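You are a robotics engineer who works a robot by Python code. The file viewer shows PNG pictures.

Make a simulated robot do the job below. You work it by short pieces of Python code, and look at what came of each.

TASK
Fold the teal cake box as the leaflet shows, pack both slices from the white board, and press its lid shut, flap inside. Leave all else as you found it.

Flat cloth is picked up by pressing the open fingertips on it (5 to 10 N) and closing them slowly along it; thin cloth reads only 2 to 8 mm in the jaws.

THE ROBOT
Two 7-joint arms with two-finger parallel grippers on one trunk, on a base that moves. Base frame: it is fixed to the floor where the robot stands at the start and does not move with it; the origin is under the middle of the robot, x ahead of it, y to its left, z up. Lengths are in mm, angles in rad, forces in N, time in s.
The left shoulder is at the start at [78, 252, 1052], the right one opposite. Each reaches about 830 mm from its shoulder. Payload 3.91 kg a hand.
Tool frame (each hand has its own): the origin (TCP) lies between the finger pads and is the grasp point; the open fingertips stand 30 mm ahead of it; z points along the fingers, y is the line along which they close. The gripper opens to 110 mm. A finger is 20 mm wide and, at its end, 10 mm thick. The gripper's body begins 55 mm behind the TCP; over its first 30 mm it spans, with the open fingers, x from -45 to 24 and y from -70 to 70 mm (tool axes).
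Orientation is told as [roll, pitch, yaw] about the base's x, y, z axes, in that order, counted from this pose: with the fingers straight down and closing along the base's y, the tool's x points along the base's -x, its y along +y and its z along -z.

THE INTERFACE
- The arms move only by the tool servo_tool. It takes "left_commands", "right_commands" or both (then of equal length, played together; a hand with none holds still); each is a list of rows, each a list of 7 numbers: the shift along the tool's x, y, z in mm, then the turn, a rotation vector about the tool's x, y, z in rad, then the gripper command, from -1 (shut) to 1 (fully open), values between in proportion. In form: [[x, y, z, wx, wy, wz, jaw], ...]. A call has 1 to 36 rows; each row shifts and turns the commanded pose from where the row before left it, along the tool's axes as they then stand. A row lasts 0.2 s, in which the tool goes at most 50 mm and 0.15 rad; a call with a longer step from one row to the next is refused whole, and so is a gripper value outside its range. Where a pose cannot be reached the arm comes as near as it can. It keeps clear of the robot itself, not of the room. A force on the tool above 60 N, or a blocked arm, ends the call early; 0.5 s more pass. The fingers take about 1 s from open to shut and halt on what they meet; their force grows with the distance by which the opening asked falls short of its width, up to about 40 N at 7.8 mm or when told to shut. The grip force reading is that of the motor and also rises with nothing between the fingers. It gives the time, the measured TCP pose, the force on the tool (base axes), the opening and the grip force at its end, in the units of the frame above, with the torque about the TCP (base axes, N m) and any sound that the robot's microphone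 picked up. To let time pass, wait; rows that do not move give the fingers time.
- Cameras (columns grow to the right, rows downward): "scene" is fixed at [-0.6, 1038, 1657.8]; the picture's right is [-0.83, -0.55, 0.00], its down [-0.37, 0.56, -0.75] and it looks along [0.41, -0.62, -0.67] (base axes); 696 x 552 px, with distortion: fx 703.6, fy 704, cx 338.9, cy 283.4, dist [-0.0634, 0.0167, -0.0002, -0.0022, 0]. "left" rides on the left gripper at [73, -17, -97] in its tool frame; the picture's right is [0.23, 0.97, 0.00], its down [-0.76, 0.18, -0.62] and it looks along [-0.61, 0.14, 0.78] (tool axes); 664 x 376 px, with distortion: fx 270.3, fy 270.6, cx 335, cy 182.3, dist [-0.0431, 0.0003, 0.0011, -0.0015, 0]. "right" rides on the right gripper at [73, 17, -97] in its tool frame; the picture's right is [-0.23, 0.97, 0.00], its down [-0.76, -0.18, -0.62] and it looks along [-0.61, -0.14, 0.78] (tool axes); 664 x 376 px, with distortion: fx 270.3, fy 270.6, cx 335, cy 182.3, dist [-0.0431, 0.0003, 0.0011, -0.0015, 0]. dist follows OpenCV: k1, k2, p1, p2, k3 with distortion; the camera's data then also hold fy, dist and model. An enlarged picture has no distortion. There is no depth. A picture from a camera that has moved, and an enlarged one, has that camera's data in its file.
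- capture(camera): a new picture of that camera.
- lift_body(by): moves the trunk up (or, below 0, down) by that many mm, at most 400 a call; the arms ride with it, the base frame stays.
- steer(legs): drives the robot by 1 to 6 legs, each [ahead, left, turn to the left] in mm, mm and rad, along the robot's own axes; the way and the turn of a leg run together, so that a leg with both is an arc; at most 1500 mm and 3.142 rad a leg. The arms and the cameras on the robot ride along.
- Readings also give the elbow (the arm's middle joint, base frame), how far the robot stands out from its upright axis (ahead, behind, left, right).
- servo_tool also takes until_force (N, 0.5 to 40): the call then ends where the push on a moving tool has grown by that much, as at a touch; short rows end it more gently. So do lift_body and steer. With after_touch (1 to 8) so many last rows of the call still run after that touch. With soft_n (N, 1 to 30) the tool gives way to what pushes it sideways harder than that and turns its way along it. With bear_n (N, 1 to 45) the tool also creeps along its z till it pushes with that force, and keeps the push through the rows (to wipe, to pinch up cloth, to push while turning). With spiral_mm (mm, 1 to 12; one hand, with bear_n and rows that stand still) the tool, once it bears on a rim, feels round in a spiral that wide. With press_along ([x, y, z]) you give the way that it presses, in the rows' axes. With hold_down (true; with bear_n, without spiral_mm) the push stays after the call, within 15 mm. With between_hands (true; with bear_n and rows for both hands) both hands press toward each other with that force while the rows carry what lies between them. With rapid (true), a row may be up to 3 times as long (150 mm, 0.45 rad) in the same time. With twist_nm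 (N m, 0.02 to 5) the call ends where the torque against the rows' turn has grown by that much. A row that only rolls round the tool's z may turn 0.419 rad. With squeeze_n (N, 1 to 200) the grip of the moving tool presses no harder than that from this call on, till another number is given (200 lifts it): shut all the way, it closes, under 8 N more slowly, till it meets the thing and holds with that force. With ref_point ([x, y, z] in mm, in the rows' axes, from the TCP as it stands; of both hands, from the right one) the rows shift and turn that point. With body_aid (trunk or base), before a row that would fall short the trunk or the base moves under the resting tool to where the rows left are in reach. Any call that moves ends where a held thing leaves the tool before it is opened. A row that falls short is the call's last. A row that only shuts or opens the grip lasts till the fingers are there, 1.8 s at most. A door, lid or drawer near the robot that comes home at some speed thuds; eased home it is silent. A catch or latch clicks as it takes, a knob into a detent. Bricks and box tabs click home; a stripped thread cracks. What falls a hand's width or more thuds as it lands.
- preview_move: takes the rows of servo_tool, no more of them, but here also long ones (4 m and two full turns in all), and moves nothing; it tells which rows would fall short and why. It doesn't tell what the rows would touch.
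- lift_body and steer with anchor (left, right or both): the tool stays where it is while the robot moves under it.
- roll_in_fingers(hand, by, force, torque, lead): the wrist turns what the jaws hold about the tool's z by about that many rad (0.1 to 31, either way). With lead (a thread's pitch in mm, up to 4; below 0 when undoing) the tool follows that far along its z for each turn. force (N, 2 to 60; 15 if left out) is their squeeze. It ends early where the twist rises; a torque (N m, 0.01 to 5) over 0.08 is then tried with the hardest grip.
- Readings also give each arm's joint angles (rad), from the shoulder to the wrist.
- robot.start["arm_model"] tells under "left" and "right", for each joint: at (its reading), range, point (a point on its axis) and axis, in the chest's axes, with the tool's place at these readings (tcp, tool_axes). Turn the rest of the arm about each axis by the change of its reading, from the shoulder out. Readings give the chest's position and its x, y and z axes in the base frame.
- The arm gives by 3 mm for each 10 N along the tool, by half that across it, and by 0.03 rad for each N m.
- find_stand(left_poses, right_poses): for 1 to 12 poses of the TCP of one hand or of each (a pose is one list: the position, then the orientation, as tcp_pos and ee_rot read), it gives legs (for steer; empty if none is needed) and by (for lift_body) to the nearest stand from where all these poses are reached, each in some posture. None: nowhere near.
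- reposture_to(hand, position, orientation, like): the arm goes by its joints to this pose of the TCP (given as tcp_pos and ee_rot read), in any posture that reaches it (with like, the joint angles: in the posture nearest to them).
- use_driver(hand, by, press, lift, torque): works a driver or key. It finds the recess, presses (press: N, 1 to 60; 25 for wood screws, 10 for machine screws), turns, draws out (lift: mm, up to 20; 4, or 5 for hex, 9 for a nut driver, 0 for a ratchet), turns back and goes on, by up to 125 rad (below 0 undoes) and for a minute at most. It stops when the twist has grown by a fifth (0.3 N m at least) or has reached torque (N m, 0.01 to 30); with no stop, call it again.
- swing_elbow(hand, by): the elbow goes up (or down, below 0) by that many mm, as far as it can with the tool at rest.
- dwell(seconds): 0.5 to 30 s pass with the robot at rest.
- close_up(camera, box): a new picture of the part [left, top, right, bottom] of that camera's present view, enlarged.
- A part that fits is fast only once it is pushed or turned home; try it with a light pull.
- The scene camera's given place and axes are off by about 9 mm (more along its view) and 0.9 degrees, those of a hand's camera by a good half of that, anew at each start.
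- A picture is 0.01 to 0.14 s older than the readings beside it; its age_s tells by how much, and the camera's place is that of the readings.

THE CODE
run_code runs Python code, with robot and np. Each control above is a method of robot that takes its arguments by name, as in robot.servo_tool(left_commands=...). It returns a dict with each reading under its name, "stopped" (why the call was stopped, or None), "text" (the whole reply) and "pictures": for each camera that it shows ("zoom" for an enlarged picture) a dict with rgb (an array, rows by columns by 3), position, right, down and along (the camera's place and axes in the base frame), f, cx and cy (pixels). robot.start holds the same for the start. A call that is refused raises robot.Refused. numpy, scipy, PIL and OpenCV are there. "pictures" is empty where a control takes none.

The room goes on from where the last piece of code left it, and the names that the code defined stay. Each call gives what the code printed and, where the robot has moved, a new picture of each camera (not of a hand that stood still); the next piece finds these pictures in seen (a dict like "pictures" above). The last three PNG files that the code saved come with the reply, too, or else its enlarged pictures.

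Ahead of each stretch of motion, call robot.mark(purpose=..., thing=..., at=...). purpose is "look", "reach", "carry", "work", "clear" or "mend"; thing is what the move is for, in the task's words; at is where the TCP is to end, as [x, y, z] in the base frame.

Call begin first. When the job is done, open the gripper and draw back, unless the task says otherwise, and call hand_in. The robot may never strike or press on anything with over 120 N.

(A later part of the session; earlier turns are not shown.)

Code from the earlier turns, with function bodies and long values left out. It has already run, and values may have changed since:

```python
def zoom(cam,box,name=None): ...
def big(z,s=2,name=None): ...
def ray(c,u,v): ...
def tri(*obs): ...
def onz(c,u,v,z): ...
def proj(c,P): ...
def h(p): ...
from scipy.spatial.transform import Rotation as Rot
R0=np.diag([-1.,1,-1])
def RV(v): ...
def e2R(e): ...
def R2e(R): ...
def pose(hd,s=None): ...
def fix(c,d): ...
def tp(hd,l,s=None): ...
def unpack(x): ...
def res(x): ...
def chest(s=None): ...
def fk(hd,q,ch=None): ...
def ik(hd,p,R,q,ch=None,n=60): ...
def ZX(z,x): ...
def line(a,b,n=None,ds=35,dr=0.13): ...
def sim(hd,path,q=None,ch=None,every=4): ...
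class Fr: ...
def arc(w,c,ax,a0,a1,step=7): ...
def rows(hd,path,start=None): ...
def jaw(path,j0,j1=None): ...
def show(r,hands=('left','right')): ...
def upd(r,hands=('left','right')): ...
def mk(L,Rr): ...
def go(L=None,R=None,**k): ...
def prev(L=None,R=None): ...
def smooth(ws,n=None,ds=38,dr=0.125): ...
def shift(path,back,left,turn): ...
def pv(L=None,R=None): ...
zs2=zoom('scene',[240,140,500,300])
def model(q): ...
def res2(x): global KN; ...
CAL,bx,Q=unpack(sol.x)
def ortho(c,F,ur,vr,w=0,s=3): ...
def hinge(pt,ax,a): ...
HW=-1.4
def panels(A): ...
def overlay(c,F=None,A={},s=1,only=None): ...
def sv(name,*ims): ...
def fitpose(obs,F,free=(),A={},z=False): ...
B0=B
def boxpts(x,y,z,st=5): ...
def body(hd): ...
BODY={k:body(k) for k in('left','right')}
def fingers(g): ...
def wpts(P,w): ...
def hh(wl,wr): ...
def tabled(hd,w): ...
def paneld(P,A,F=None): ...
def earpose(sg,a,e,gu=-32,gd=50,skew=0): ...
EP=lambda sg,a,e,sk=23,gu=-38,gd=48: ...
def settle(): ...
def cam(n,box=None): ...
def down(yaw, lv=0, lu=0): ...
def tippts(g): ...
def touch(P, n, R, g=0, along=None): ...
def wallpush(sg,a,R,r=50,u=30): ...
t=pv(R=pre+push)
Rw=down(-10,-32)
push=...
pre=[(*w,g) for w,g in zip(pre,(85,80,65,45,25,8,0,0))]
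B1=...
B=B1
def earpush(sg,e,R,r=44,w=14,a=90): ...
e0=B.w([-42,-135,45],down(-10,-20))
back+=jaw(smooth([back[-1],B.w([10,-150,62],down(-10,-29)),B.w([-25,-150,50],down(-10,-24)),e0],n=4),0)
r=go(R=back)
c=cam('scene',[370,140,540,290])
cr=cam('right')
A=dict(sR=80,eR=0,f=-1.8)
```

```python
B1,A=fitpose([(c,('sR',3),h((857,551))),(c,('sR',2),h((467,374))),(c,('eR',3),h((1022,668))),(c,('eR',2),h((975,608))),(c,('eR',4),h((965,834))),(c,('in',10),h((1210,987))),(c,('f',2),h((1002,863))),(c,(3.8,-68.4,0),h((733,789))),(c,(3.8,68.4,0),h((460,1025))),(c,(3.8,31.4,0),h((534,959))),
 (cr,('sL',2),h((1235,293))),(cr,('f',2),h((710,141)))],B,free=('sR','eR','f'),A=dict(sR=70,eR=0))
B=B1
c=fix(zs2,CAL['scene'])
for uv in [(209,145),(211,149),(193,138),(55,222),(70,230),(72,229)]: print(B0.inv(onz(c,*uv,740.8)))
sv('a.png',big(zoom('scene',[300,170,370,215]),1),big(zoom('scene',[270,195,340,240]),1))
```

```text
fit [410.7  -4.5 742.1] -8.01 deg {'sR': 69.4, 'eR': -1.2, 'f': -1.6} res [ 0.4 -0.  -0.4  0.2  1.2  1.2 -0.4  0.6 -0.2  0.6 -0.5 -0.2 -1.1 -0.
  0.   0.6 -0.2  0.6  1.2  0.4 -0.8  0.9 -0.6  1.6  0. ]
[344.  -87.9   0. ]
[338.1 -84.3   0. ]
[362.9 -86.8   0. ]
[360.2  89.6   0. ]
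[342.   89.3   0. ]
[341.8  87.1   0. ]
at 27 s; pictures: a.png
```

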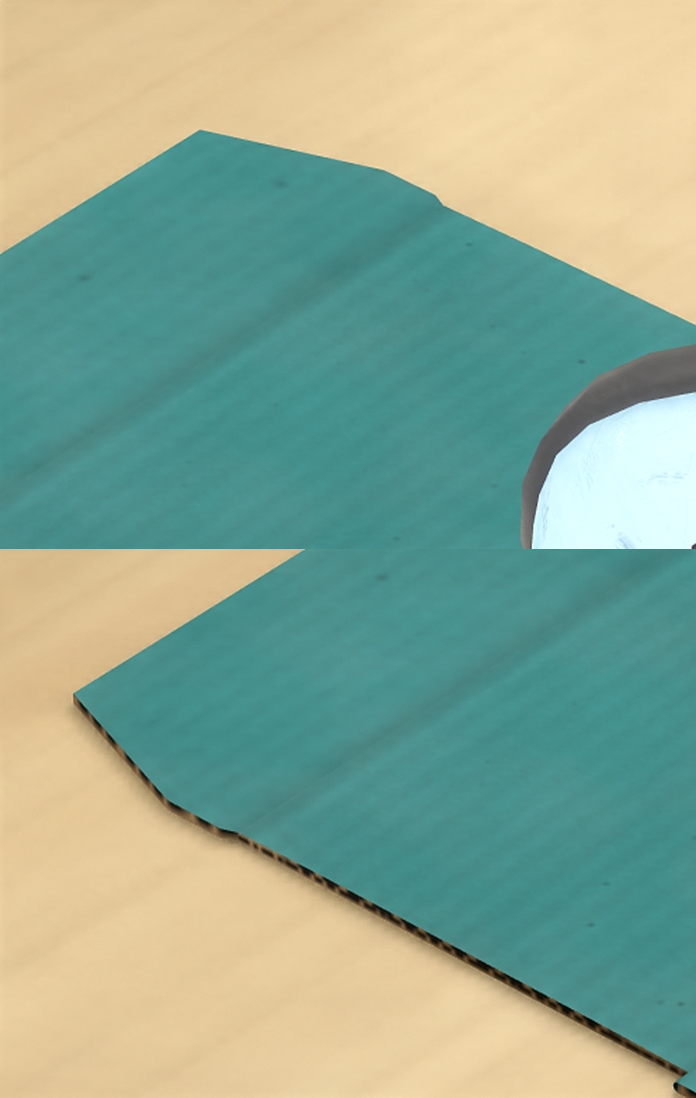

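```python
def wallT(sg,a): return hinge([0,sg*91.8,HW],[sg,0,0],a)
def earpush(sg,e,yaw,r=44,d=42,a=72,off=0):
    R=down(yaw,sg*(90-a));T=wallT(sg,a)@hinge([2,0,HW],[0,1,0],e);n=T[:3,2]
    P=(T@np.array([2-r,sg*(91.8+d),-2.9,1]))[:3]
    sup=max(n@R@np.array([x,y,0]) for x in(-9.5,9.5) for y in(-13,13))
    return (*B.w(P-n*(sup+off),R),0)
es=[0,18,36,54,72,90,108,124,138,150,158]
for y0,y1 in((-10,-10),(-10,-45),(-10,-65),(0,40),(0,80)):
    P=[earpush(-1,e,y0+(y1-y0)*i/10) for i,e in enumerate(es)]+[earpush(-1,e,y1,r=rr) for e,rr in((145,52),(130,60),(115,68),(105,76))]
    print(y0,y1,[round(hh(pose('left'),w)) for w in P],pv(R=P)[:60])
print([B.inv(w[0]) for w in P])
```

```text
-10 -10 [92, 84, 76, 64, 49, 32, 18, 10, 10, 13, 17, 6, 1, 2, 3] every row is in reach
-10 -45 [92, 82, 72, 58, 43, 28, 19, 13, 10, 15, 20, 11, 1, 1, 0] every row is in reach
-10 -65 [92, 82, 71, 57, 43, 31, 19, 10, 18, 27, 19, 15, 10, 1, 1] every row is in reach
0 40 [96, 91, 80, 66, 50, 41, 32, 24, 19, 21, 23, 15, 12, 14, 17] every row is in reach
0 80 [96, 91, 82, 71, 63, 53, 42, 35, 34, 36, 40, 28, 17, 7, 1] every row is in reach
[array([ -42. , -118.6,   34.1]), array([ -45.2, -107.5,   37.6]), array([-43.6, -93.3,  42.3]), array([-34.8, -78.5,  47.1]), array([-24.8, -69.1,  50.2]), array([-15.1, -62.9,  52.1]), array([ -0.8, -59.9,  53.1]), array([ 14.6, -62.4,  52.3]), array([ 23.2, -64.7,  51.6]), array([ 31.3, -69.4,  50. ]), array([ 36.6, -74.6,  48.3]), array([ 34.6, -62.8,  52.2]), array([ 27.2, -50.4,  56.2]), array([ 15.8, -39.5,  59.7]), array([  6.9, -31.2,  62.5])]
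at 27 s; pictures: scene
```

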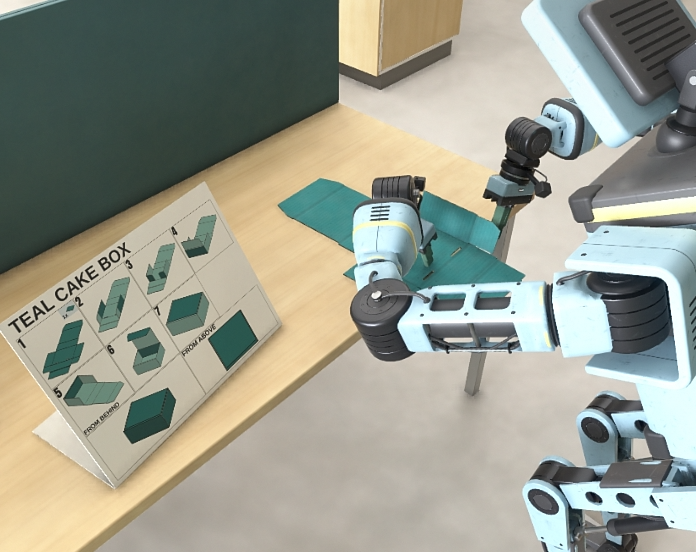

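```python
P=[earpush(-1,e,-4+54*i/10) for i,e in enumerate(es)]
robot.mark(purpose='work',thing='right ear of the teal cake box',at=[float(a) for a in P[-1][0]])
r=go(R=P[:7]);settle()
if not r['stopped']: r=go(R=P[7:]+[P[-1]]*4,until_force=5);settle()
c=cam('scene',[370,140,540,290]);cr=cam('right');A=dict(sR=70,eR=155,f=-1.6)
sv('a.png',overlay(c,A=A,s=2));sv('b.png',overlay(cr,A=A,s=2))
```

```text
t 29.1 stopped None {'left_still pressing with': 7, "right joints allow a turn about the tool's z of": [2.269, -3.665]}
  left [470.6, 21.0, 773.5] box [55.8 33.6 31.4] F [1.6, -0.2, 5.5] T [0.01, 0.11, 0.03] w 55.0 0.0 q [1.72, 0.48, -1.27, 1.56, -1.72, 1.28, -0.57] el [337.4, 375.2, 929.6]
  right [401.2, -63.0, 797.0] box [ -1.2 -59.2  54.9] F [-1.5, 0.2, 0.0] T [0.0, 0.0, -0.05] w 0.2 30.7 q [1.89, 0.49, -1.47, 1.77, 1.45, -1.3, 0.73] el [226.2, -381.0, 975.9]
  err right [-0.1  0.7  1.8] 0.004
t 31.8 stopped None {'left_mean force': [0.61, 0.37, 6.47], 'left_still pressing with': 7, 'right_mean force': [-0.46, 0.65, 0.56], "right joints allow a turn about the tool's z of": [2.793, -3.142]}
  left [470.6, 21.0, 773.5] box [55.8 33.6 31.4] F [0.4, 0.0, 6.1] T [0.0, 0.04, 0.02] w 55.0 0.0 q [1.72, 0.48, -1.27, 1.56, -1.72, 1.28, -0.57] el [337.4, 375.2, 929.6]
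  right [437.9, -83.8, 788.6] box [ 38.  -74.7  46.5] F [0.5, -0.2, 1.3] T [0.01, -0.01, -0.02] w 0.2 31.3 q [1.9, 0.48, -1.48, 1.61, 1.5, -1.28, 0.21] el [229.1, -374.9, 981.5]
  err right [ 1.6 -1.2 -2.1] 0.005
at 32 s; pictures: scene, right, a.png, b.png
```

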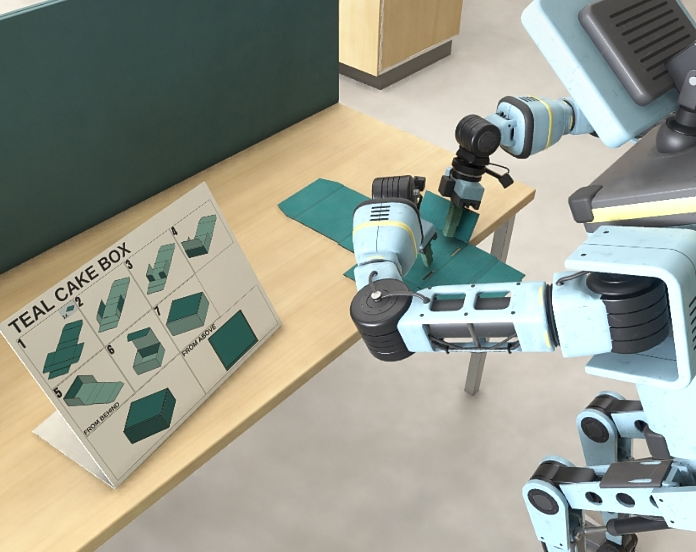

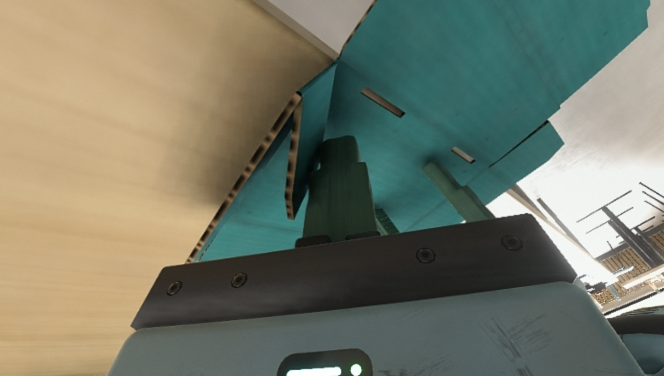

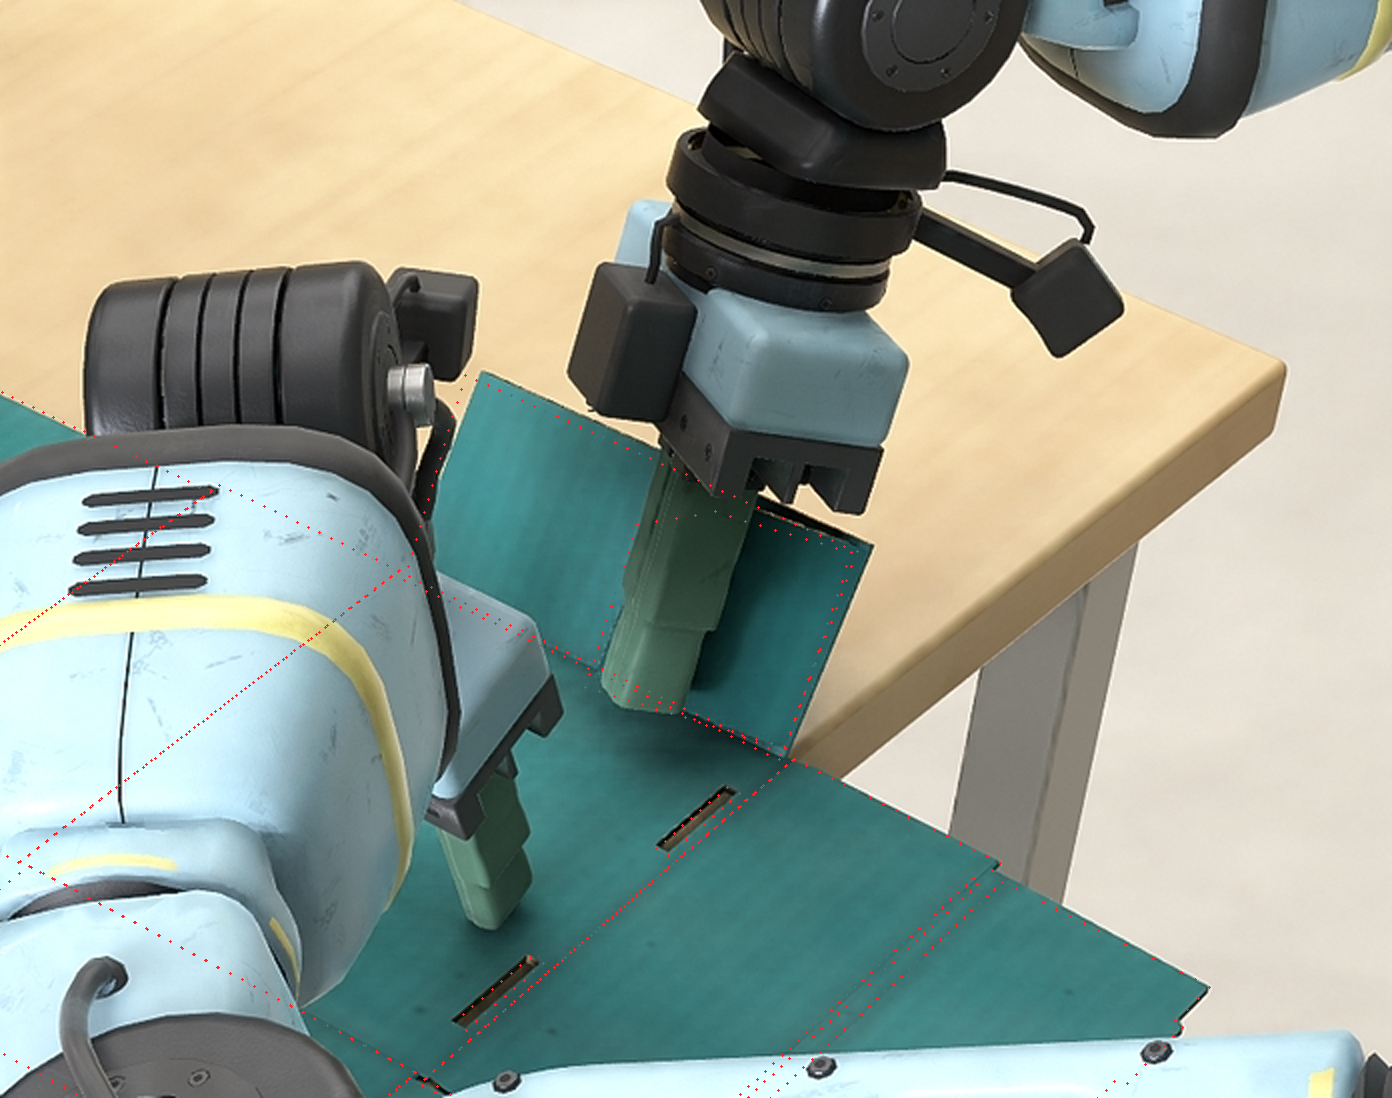

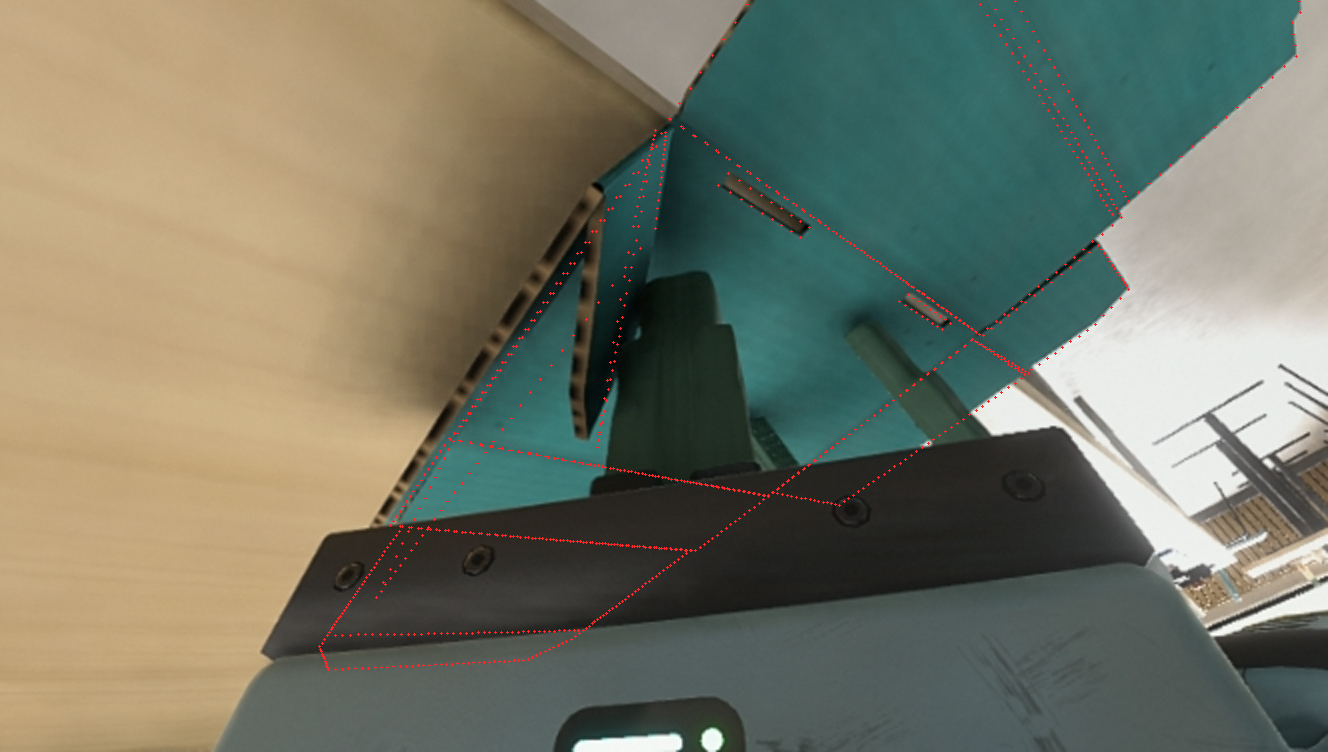

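```python
P=[earpush(-1,e,y,r=rr,a=69) for e,rr,y in((146,50,50),(131,58,48),(116,66,46),(106,73,45),(104,80,45))]
Rh=down(60,-22)
hp=touch(np.array([100,-42,0.]),np.array([0,0,-1.]),Rh)
P+=jaw(smooth([P[-1],B.w([50,-42,56],down(52,-22)),B.w(hp+[-8,0,14],Rh),B.w(hp+[0,0,4],Rh)],n=5),0)
print(hp,[round(hh(pose('left'),w)) for w in P],[round(paneld(wpts(np.vstack([fingers(0),BODY['right']]),w),dict(sR=69,eR=80))['sR']) for w in P])
t=pv(R=P);print(t)
if 'every' in t and min(hh(pose('left'),w) for w in P)>9:
    robot.mark(purpose='reach',thing='base of the teal cake box',at=[float(a) for a in B.p(hp)])
    r=go(R=P);settle()
    c=cam('scene',[370,140,540,290]);cr=cam('right');A=dict(sR=69,eR=76,f=-1.6)
    sv('a.png',overlay(c,A=A,s=2));sv('b.png',overlay(cr,A=A,s=2))
```

```text
[100.  -51.7  31.9] [29, 23, 21, 23, 18, 10, 4, 1, 6, 11] [23, 30, 30, 31, 33, 28, 24, 21, 19, 7]
every row is in reach
at 32 s; pictures: scene
```

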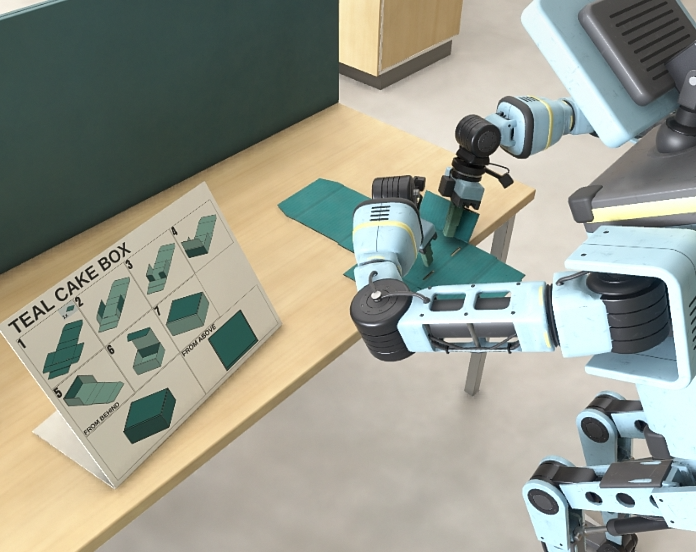

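```python
PRa=[earpush(-1,e,y,r=rr,a=69) for e,rr,y in((146,50,50),(131,58,48),(116,66,46),(106,73,45),(104,80,45))]
Rh=down(70,-20);hp=touch(np.array([100,-38,0.]),np.array([0,0,-1.]),Rh)
PRb=[PRa[-1]]+jaw(smooth([PRa[-1],B.w([50,-38,56],down(55,-21)),B.w(hp+[-8,0,14],Rh),B.w(hp+[0,0,4],Rh)],n=8),0)
gL=EP(1,0,0,sk=22,gu=-36)
pl=pose('left');preL=(gL[0]-gL[1][:,2]*68,gL[1])
Rm=lambda f:pl[1]@RV(Rot.from_matrix(pl[1].T@gL[1]).as_rotvec()*f)
PL=smooth([pl,(B.p(50,50,55),Rm(.04)),(B.p(-15,150,70),Rm(.45)),(B.p(-58,200,30),Rm(.82)),preL],n=15)
PL=jaw(PL,55,30)+jaw(line(preL,gL,n=3),30)
PR=PRb+[PRb[-1]]*(len(PL)-len(PRb))
print([round(hh(a,b)) for a,b in zip(PL,PR)],[round(tabled('left',w)) for w in PL],[round(min(paneld(wpts(np.vstack([fingers(w[2]),BODY['left']]),w),dict(sR=69,eR=80)).values())) for w in PL])
t=pv([(*pl,55)]*5+PL,PRa+PR);print(t)
q=sim('left',PL)
```

```text
[25, 35, 64, 96, 116, 129, 143, 159, 175, 189, 202, 212, 219, 226, 232, 210, 190, 169] [25, 27, 29, 33, 36, 40, 44, 46, 48, 50, 52, 52, 52, 52, 51, 42, 33, 24] [22, 24, 25, 26, 26, 26, 27, 24, 20, 18, 15, 14, 14, 15, 20, 14, 14, 14]
every row is in reach
0 [466.  42. 798.] q 1.72 0.57 -1.24 1.70 -1.74 1.26 -0.58 el [331. 405. 939.] wr [467. 129. 967.] 
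4 [432. 118. 811.] q 1.54 0.97 -1.17 2.10 -1.89 0.88 -0.82 el [257. 520. 940.] wr [391. 241. 950.] 
8 [400. 174. 803.] q 1.33 1.27 -1.21 2.21 -1.74 0.29 -1.43 el [180. 585. 966.] wr [338. 330. 892.] 
12 [380. 203. 765.] q 0.36 0.84 -0.18 2.01 -1.05 0.67 -2.83 el [ 58. 538. 823.] wr [322. 382. 795.] 
16 [389. 161. 741.] q 0.52 -0.08 0.38 1.83 -1.63 1.55 -2.97 el [ 43. 277. 717.] wr [343. 345. 741.] 
17 [395. 139. 741.] q 0.53 -0.11 0.34 1.82 -1.67 1.52 -2.97 el [ 46. 266. 718.] wr [349. 323. 741.]
at 32 s; pictures: scene
```

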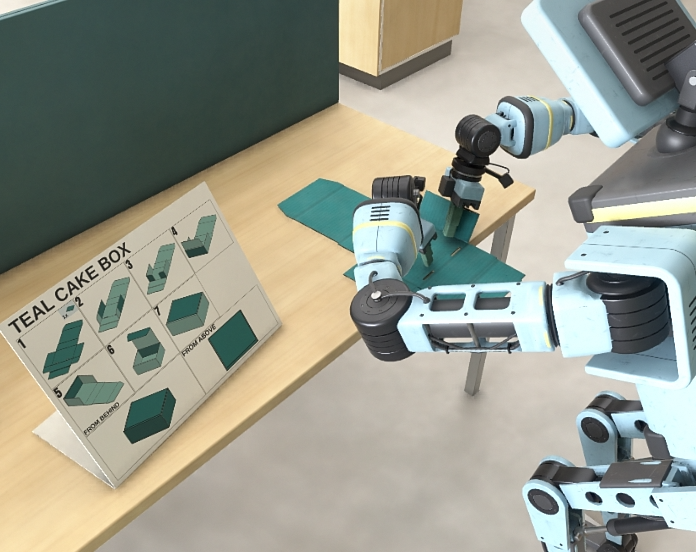

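```python
robot.mark(purpose='reach',thing='base and left ear of the teal cake box',at=[float(a) for a in gL[0]])
r=go(R=PRa);settle()
if not r['stopped']: r=go(PL[:15],PR[:15]);settle()
c=cam('scene',[330,150,540,320]);cr=cam('right');cl=cam('left');A=dict(sR=69,eR=76,f=-1.6)
sv('a.png',overlay(c,A=A,s=2));sv('b.png',overlay(cr,A=A,s=2),overlay(cl,A=A,s=2))
```

```text
t 33.2 stopped None {'left_still pressing with': 7, "right joints allow a turn about the tool's z of": [2.618, -3.316]}
  left [470.6, 21.0, 773.5] box [55.8 33.6 31.4] F [0.5, 0.1, 5.8] T [0.02, 0.1, 0.03] w 55.0 0.1 q [1.72, 0.48, -1.27, 1.56, -1.72, 1.28, -0.57] el [337.4, 375.2, 929.6]
  right [411.0, -35.4, 810.8] box [  4.6 -30.5  68.7] F [0.1, -0.6, 0.0] T [0.01, -0.01, 0.0] w 0.2 31.2 q [1.9, 0.44, -1.45, 1.73, 1.47, -1.27, 0.45] el [237.5, -363.7, 979.8]
  err right [ 0.3 -0.1  1.6] 0.006
t 37.4 stopped None {"left joints allow a turn about the tool's z of": [0.0, -6.283], "right joints allow a turn about the tool's z of": [3.316, -2.618]}
  left [377.6, 204.5, 736.0] box [-61.9 202.4  -6.1] F [0.3, -0.5, 0.6] T [0.03, 0.02, 0.0] w 31.1 0.2 q [0.42, 0.17, 0.28, 1.81, -1.39, 1.4, -3.01] el [24.8, 360.8, 725.0]
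  right [505.7, -66.5, 777.5] box [102.7 -48.1  35.4] F [-0.4, -0.8, 0.2] T [0.0, 0.01, -0.02] w 0.2 31.1 q [1.89, 0.3, -1.44, 1.24, 1.54, -1.27, -0.35] el [256.5, -325.5, 971.5]
  err left [-0.5 -0.4 -4.7] 0.003
  err right [ 2.5 -1.6 -0.5] 0.002
at 37 s; pictures: scene, right, left, a.png, b.png
```

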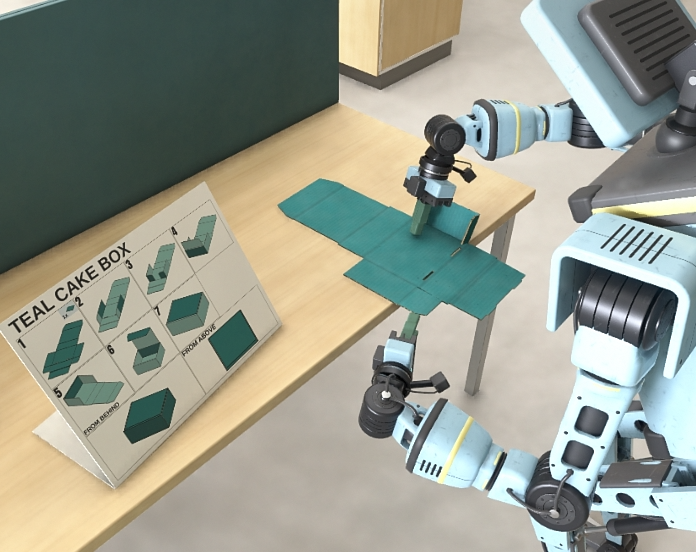

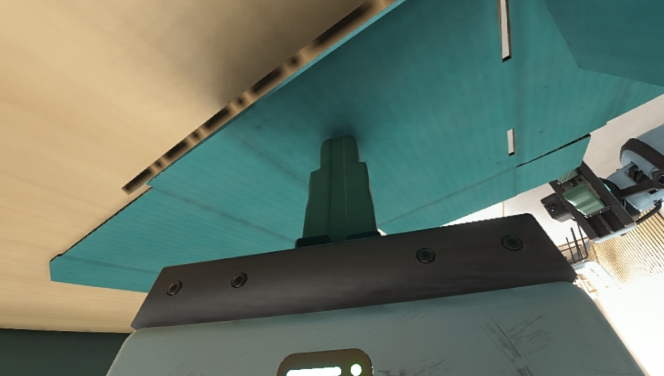

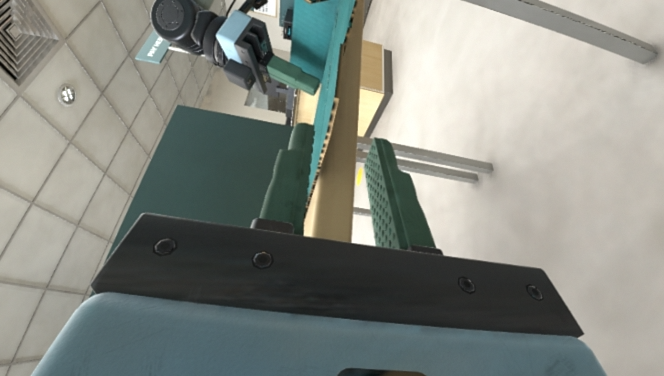

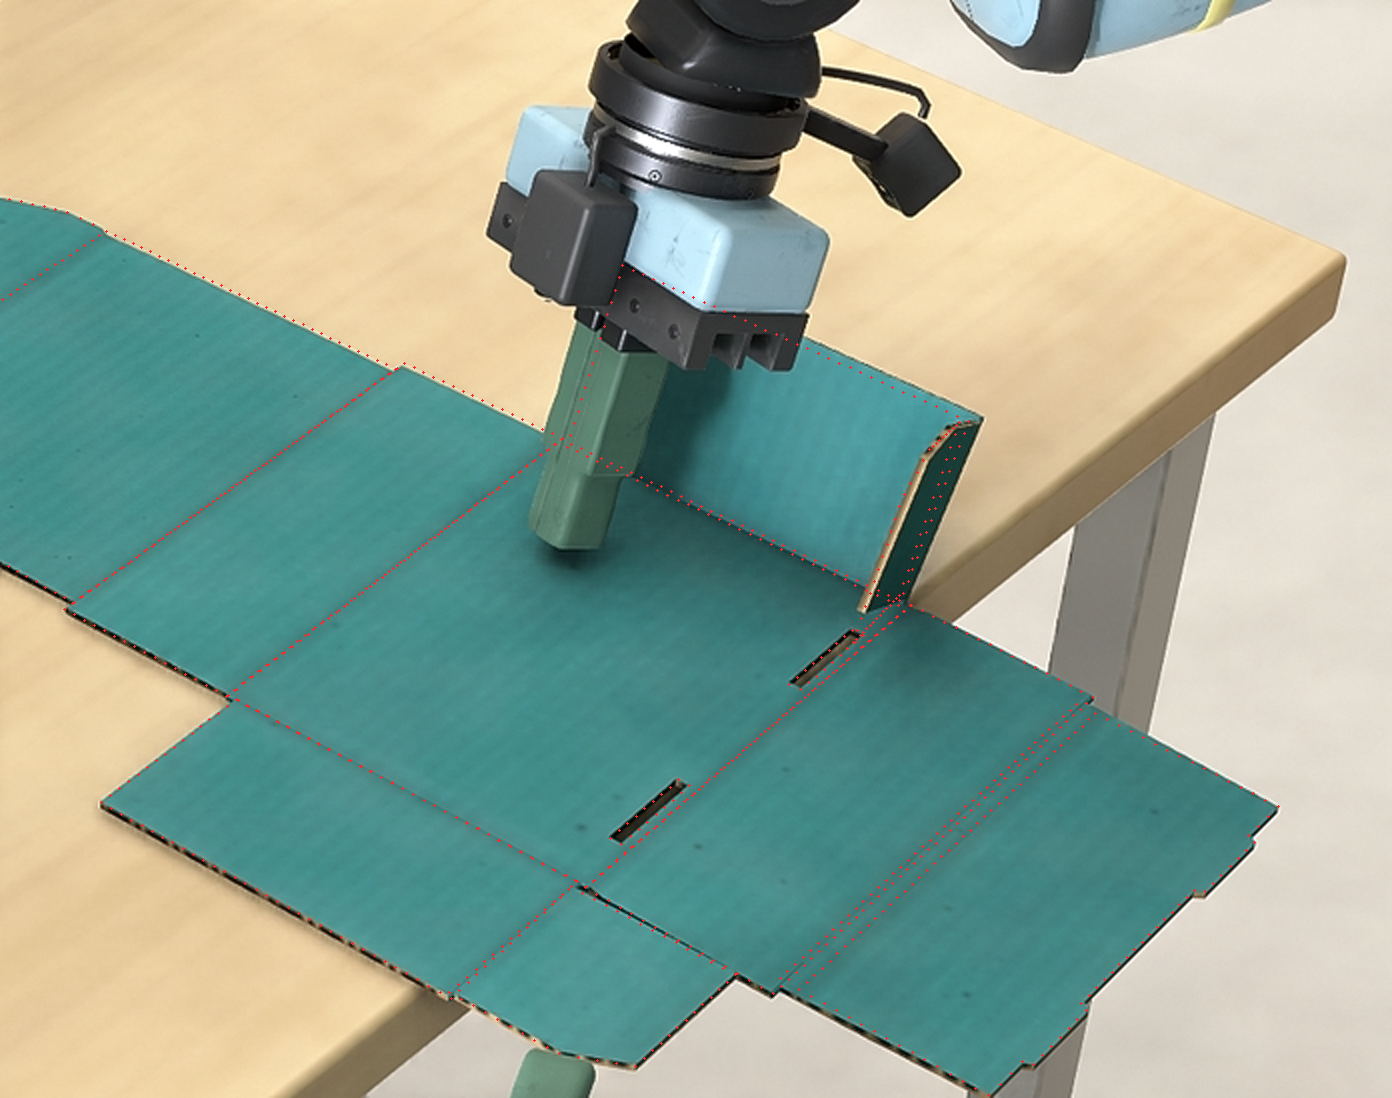

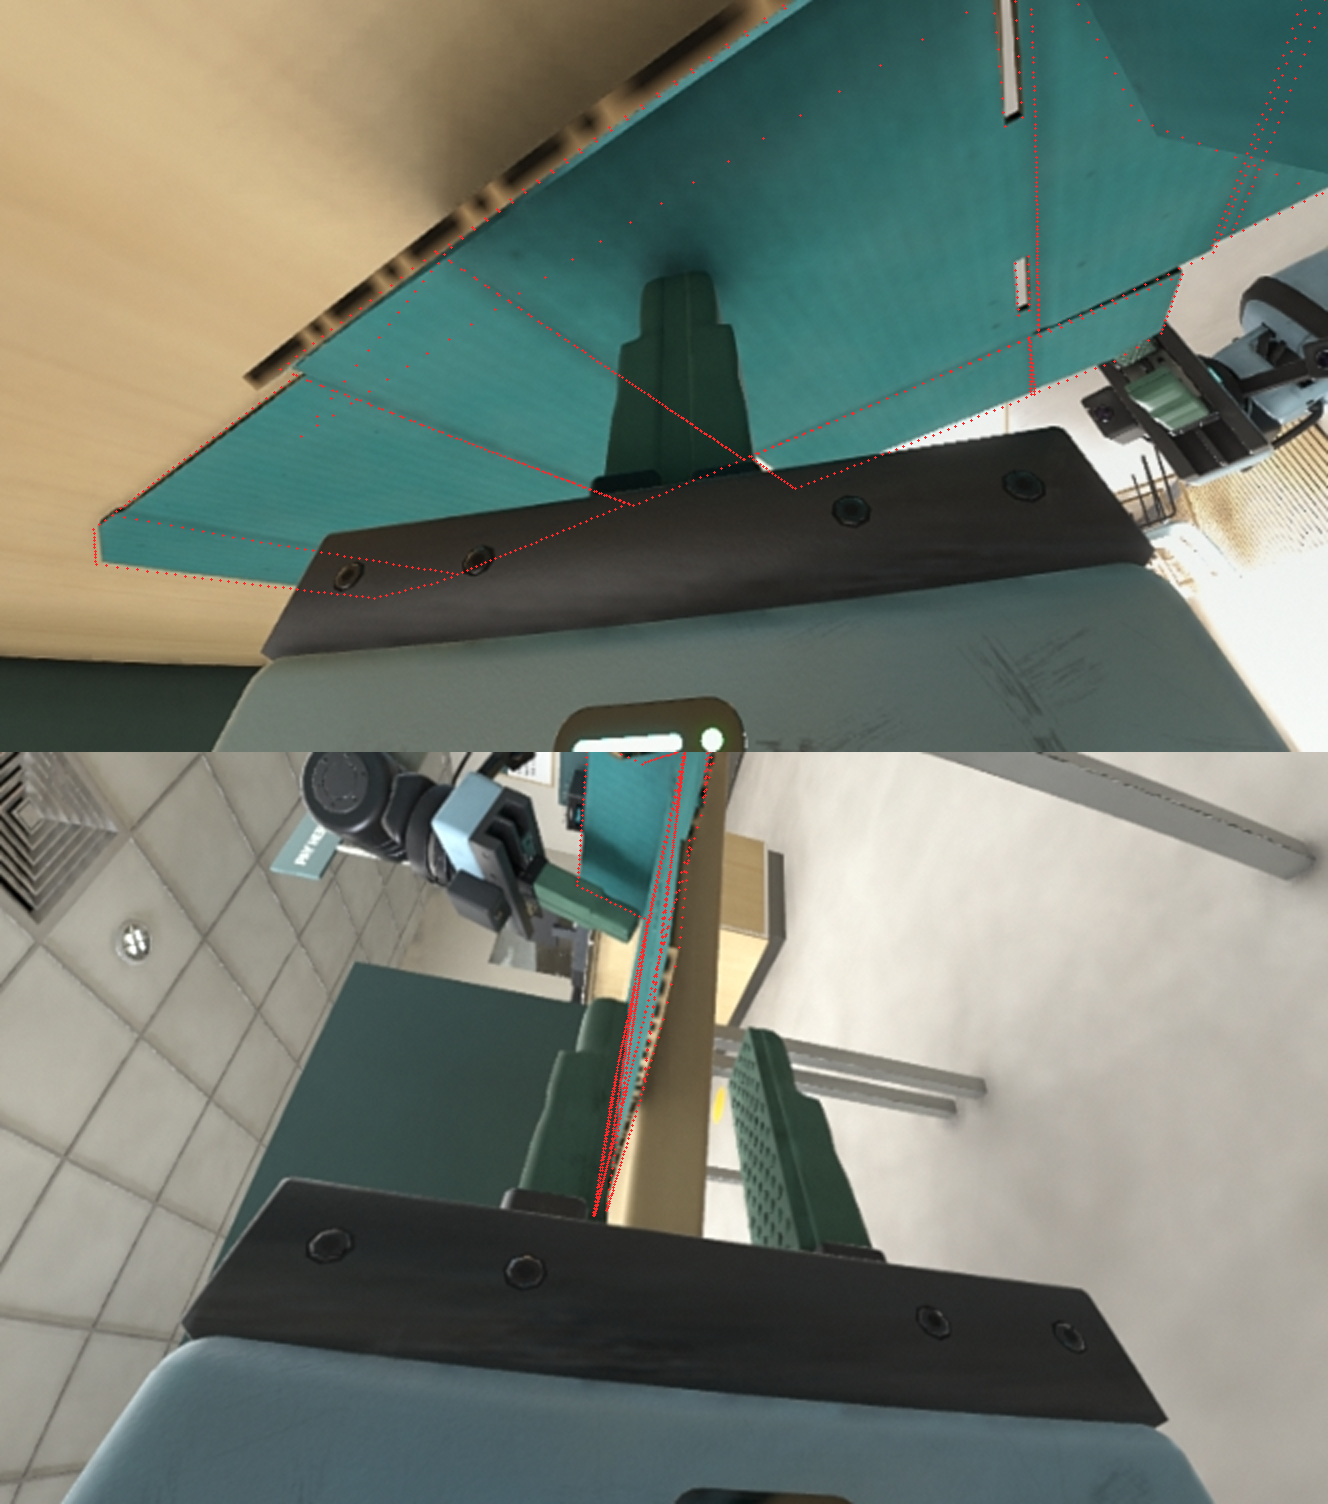

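```python
p,R=pose('right')
robot.mark(purpose='work',thing='base of the teal cake box',at=[float(a) for a in p-[0,0,4]])
r=go(R=[(p-[0,0,2],R,0)]*4,bear_n=7,press_along=[float(a) for a in R.T@[0,0,-1]],hold_down=True);settle()
gL=EP(1,0,0,sk=22,gu=-36)
robot.mark(purpose='reach',thing='left ear of the teal cake box',at=[float(a) for a in gL[0]])
PL=jaw(line(pose('left'),gL,n=4),30,22)
print(pv(L=PL))
r=go(L=PL);settle()
F1=[(*EP(1,a,0,sk=22-16*max(0,a-25)/75,gu=-36),9) for a in [0,2,7]+list(np.linspace(14,100,14))]
F2=[(*EP(1,a,e,sk=sk,gu=-38,gd=46),9) for a,e,sk in [(97,5,5),(93,10,4),(89,16,3),(86,23,2),(84,30,1)]]+[(*EP(1,83,e,sk=0,gu=-38-4*(e-30)/120,gd=46),9) for e in np.linspace(38,150,15)]
print(pv(L=F1+F2[::2]),[round(hh(w,pose('right'))) for w in F1+F2],[round(tabled('left',w)) for w in F1])
print([round(paneld(wpts(fingers(9),w),dict(sL=83))['sL']) for w in F2])
sv('a.png',overlay(cam('left',[230,60,480,270]),A=A,s=2),overlay(cam('scene',[330,240,500,380]),A=A,s=1))
```

```text
t 38.3 stopped None {'left_mean force': [-0.24, 0.17, 0.18], 'right_mean force': [-1.01, -1.04, 7.7], 'right_still pressing with': 7, "right joints allow a turn about the tool's z of": [3.316, -2.618]}
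  left [376.3, 204.5, 736.1] box [-63.2 202.2  -6. ] F [-0.1, -0.2, 0.1] T [0.01, -0.02, 0.02] w 31.1 0.1 q [0.41, 0.17, 0.28, 1.81, -1.39, 1.39, -3.01] el [24.8, 360.8, 725.0]
  right [505.2, -67.2, 774.4] box [102.3 -48.9  32.3] F [-1.3, -1.3, 8.6] T [-0.03, 0.02, 0.06] w 0.2 31.3 q [1.88, 0.3, -1.44, 1.24, 1.54, -1.26, -0.36] el [254.7, -323.8, 969.3]
  err right [ 0.3 -1.  -0.1] 0.002
every row is in reach
t 40.0 stopped None {'right_still pressing with': 7, "left joints allow a turn about the tool's z of": [0.0, -6.283]}
  left [395.3, 138.2, 739.5] box [-35.1 139.2  -2.6] F [0.2, 0.6, -0.8] T [0.0, 0.0, 0.03] w 21.4 0.0 q [0.48, 0.1, 0.15, 1.81, -1.5, 1.29, -2.98] el [38.0, 329.2, 721.2]
  right [505.2, -67.1, 774.4] box [102.3 -48.8  32.3] F [-0.9, -1.0, 7.1] T [-0.04, 0.05, 0.02] w 0.2 30.9 q [1.88, 0.3, -1.44, 1.24, 1.54, -1.26, -0.35] el [254.7, -323.8, 969.3]
  err left [ 0.8 -0.7 -1.2] 0.004
every row is in reach [176, 175, 173, 170, 167, 164, 161, 158, 155, 146, 133, 120, 107, 95, 84, 75, 66, 66, 63, 62, 62, 62, 59, 52, 45, 42, 45, 38, 19, 12, 11, 10, 12, 20, 36, 47, 41] [24, 24, 24, 24, 24, 24, 25, 26, 28, 29, 31, 32, 34, 35, 37, 36, 36]
[26, 26, 27, 27, 28, 28, 28, 29, 29, 29, 30, 30, 29, 26, 23, 19, 14, 9, 4, 0]
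at 40 s; pictures: scene, right, left, a.png
```

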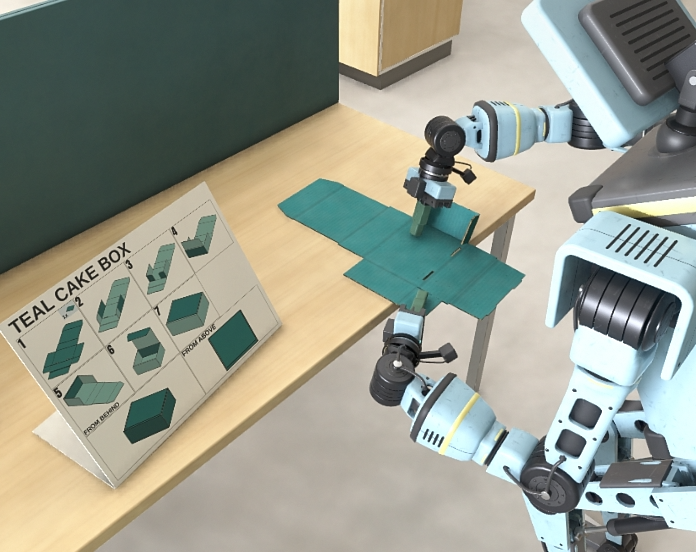

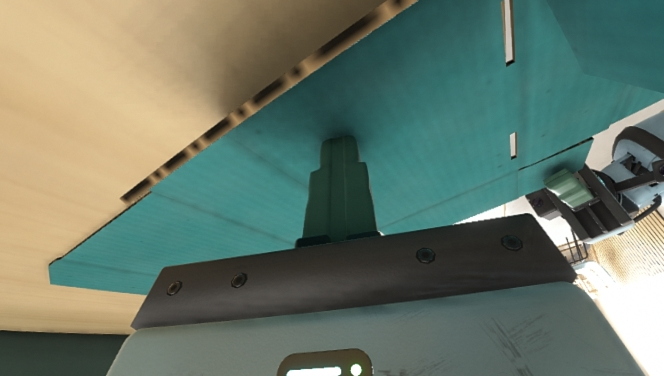

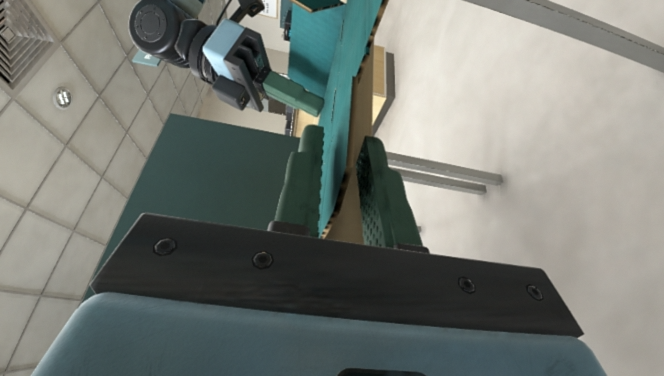

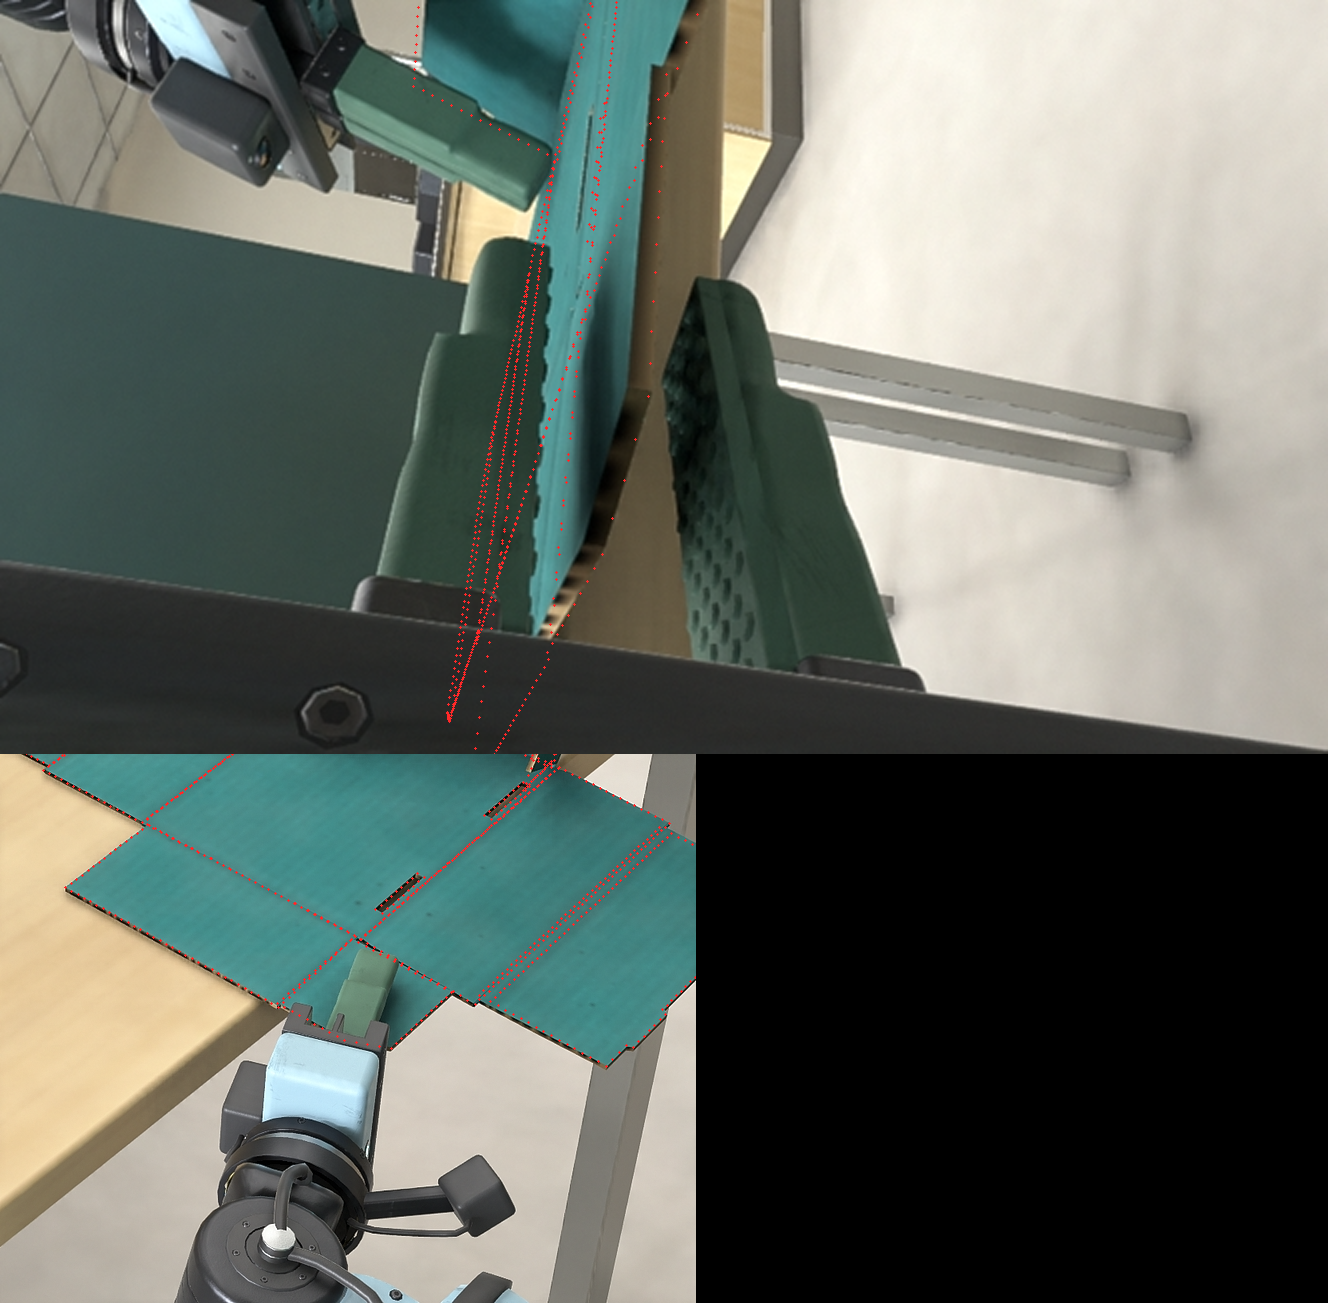

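```python
F1=[(*EP(1,a,0,sk=22-22*max(0,a-20)/76,gu=-36-7*max(0,a-20)/76,gd=48-3*a/96),9) for a in [0,2,7]+list(np.linspace(14,96,13))]
F2=[(*EP(1,max(78,96-e*.35),e,sk=0,gu=-43,gd=45),0) for e in np.linspace(0,146,21)]
print(pv(L=F1+F2[1::2]),[round(hh(w,pose('right'))) for w in F1+F2],[round(tabled('left',w)) for w in F1])
print([round(paneld(wpts(fingers(3),w),dict(sL=78))['sL']) for w in F2])
robot.mark(purpose='work',thing='left side wall of the teal cake box',at=[float(a) for a in F1[-1][0]])
r=go(L=F1);settle()
if not r['stopped']:
    r=go(L=[F2[0]]*4,squeeze_n=8);settle()
A.update(sL=96,sR=65)
sv('a.png',overlay(cam('left'),A=A,s=2),overlay(cam('right'),A=A,s=2))
```

```text
every row is in reach [176, 175, 173, 169, 166, 163, 161, 158, 155, 142, 128, 114, 102, 90, 81, 72, 72, 66, 62, 59, 59, 60, 58, 55, 51, 51, 50, 39, 27, 26, 20, 22, 23, 30, 44, 58, 52] [24, 24, 24, 24, 24, 26, 27, 29, 31, 33, 35, 37, 39, 41, 43, 43]
[33, 33, 34, 34, 33, 33, 33, 33, 33, 33, 33, 33, 34, 32, 29, 26, 22, 18, 14, 9, 4]
t 42.7 stopped stopped in row 12 (left hand): the held thing left the tool; the commanded pose is now the measured one {'right_still pressing with': 7, "left joints allow a turn about the tool's z of": [1.047, -5.411], 'stopped in row 12 (left hand)': 'the held thing left the tool; the commanded pose is now the measured one'}
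  left [387.5, 109.2, 781.9] box [-38.8 109.4  39.8] F [-0.2, 1.7, 0.7] T [-0.08, -0.02, 0.06] w 8.9 2.7 q [1.02, 0.42, -0.49, 2.12, -2.26, 1.82, -2.19] el [215.1, 390.8, 783.7]
  right [505.1, -67.4, 774.4] box [102.2 -49.1  32.3] F [-1.8, -1.1, 7.1] T [-0.05, 0.01, 0.01] w 0.2 30.8 q [1.88, 0.3, -1.44, 1.24, 1.54, -1.26, -0.35] el [254.7, -323.8, 969.3]
  err left [ 7.2 21.5 -3.6] 0.527
at 43 s; pictures: scene, left, a.png
```

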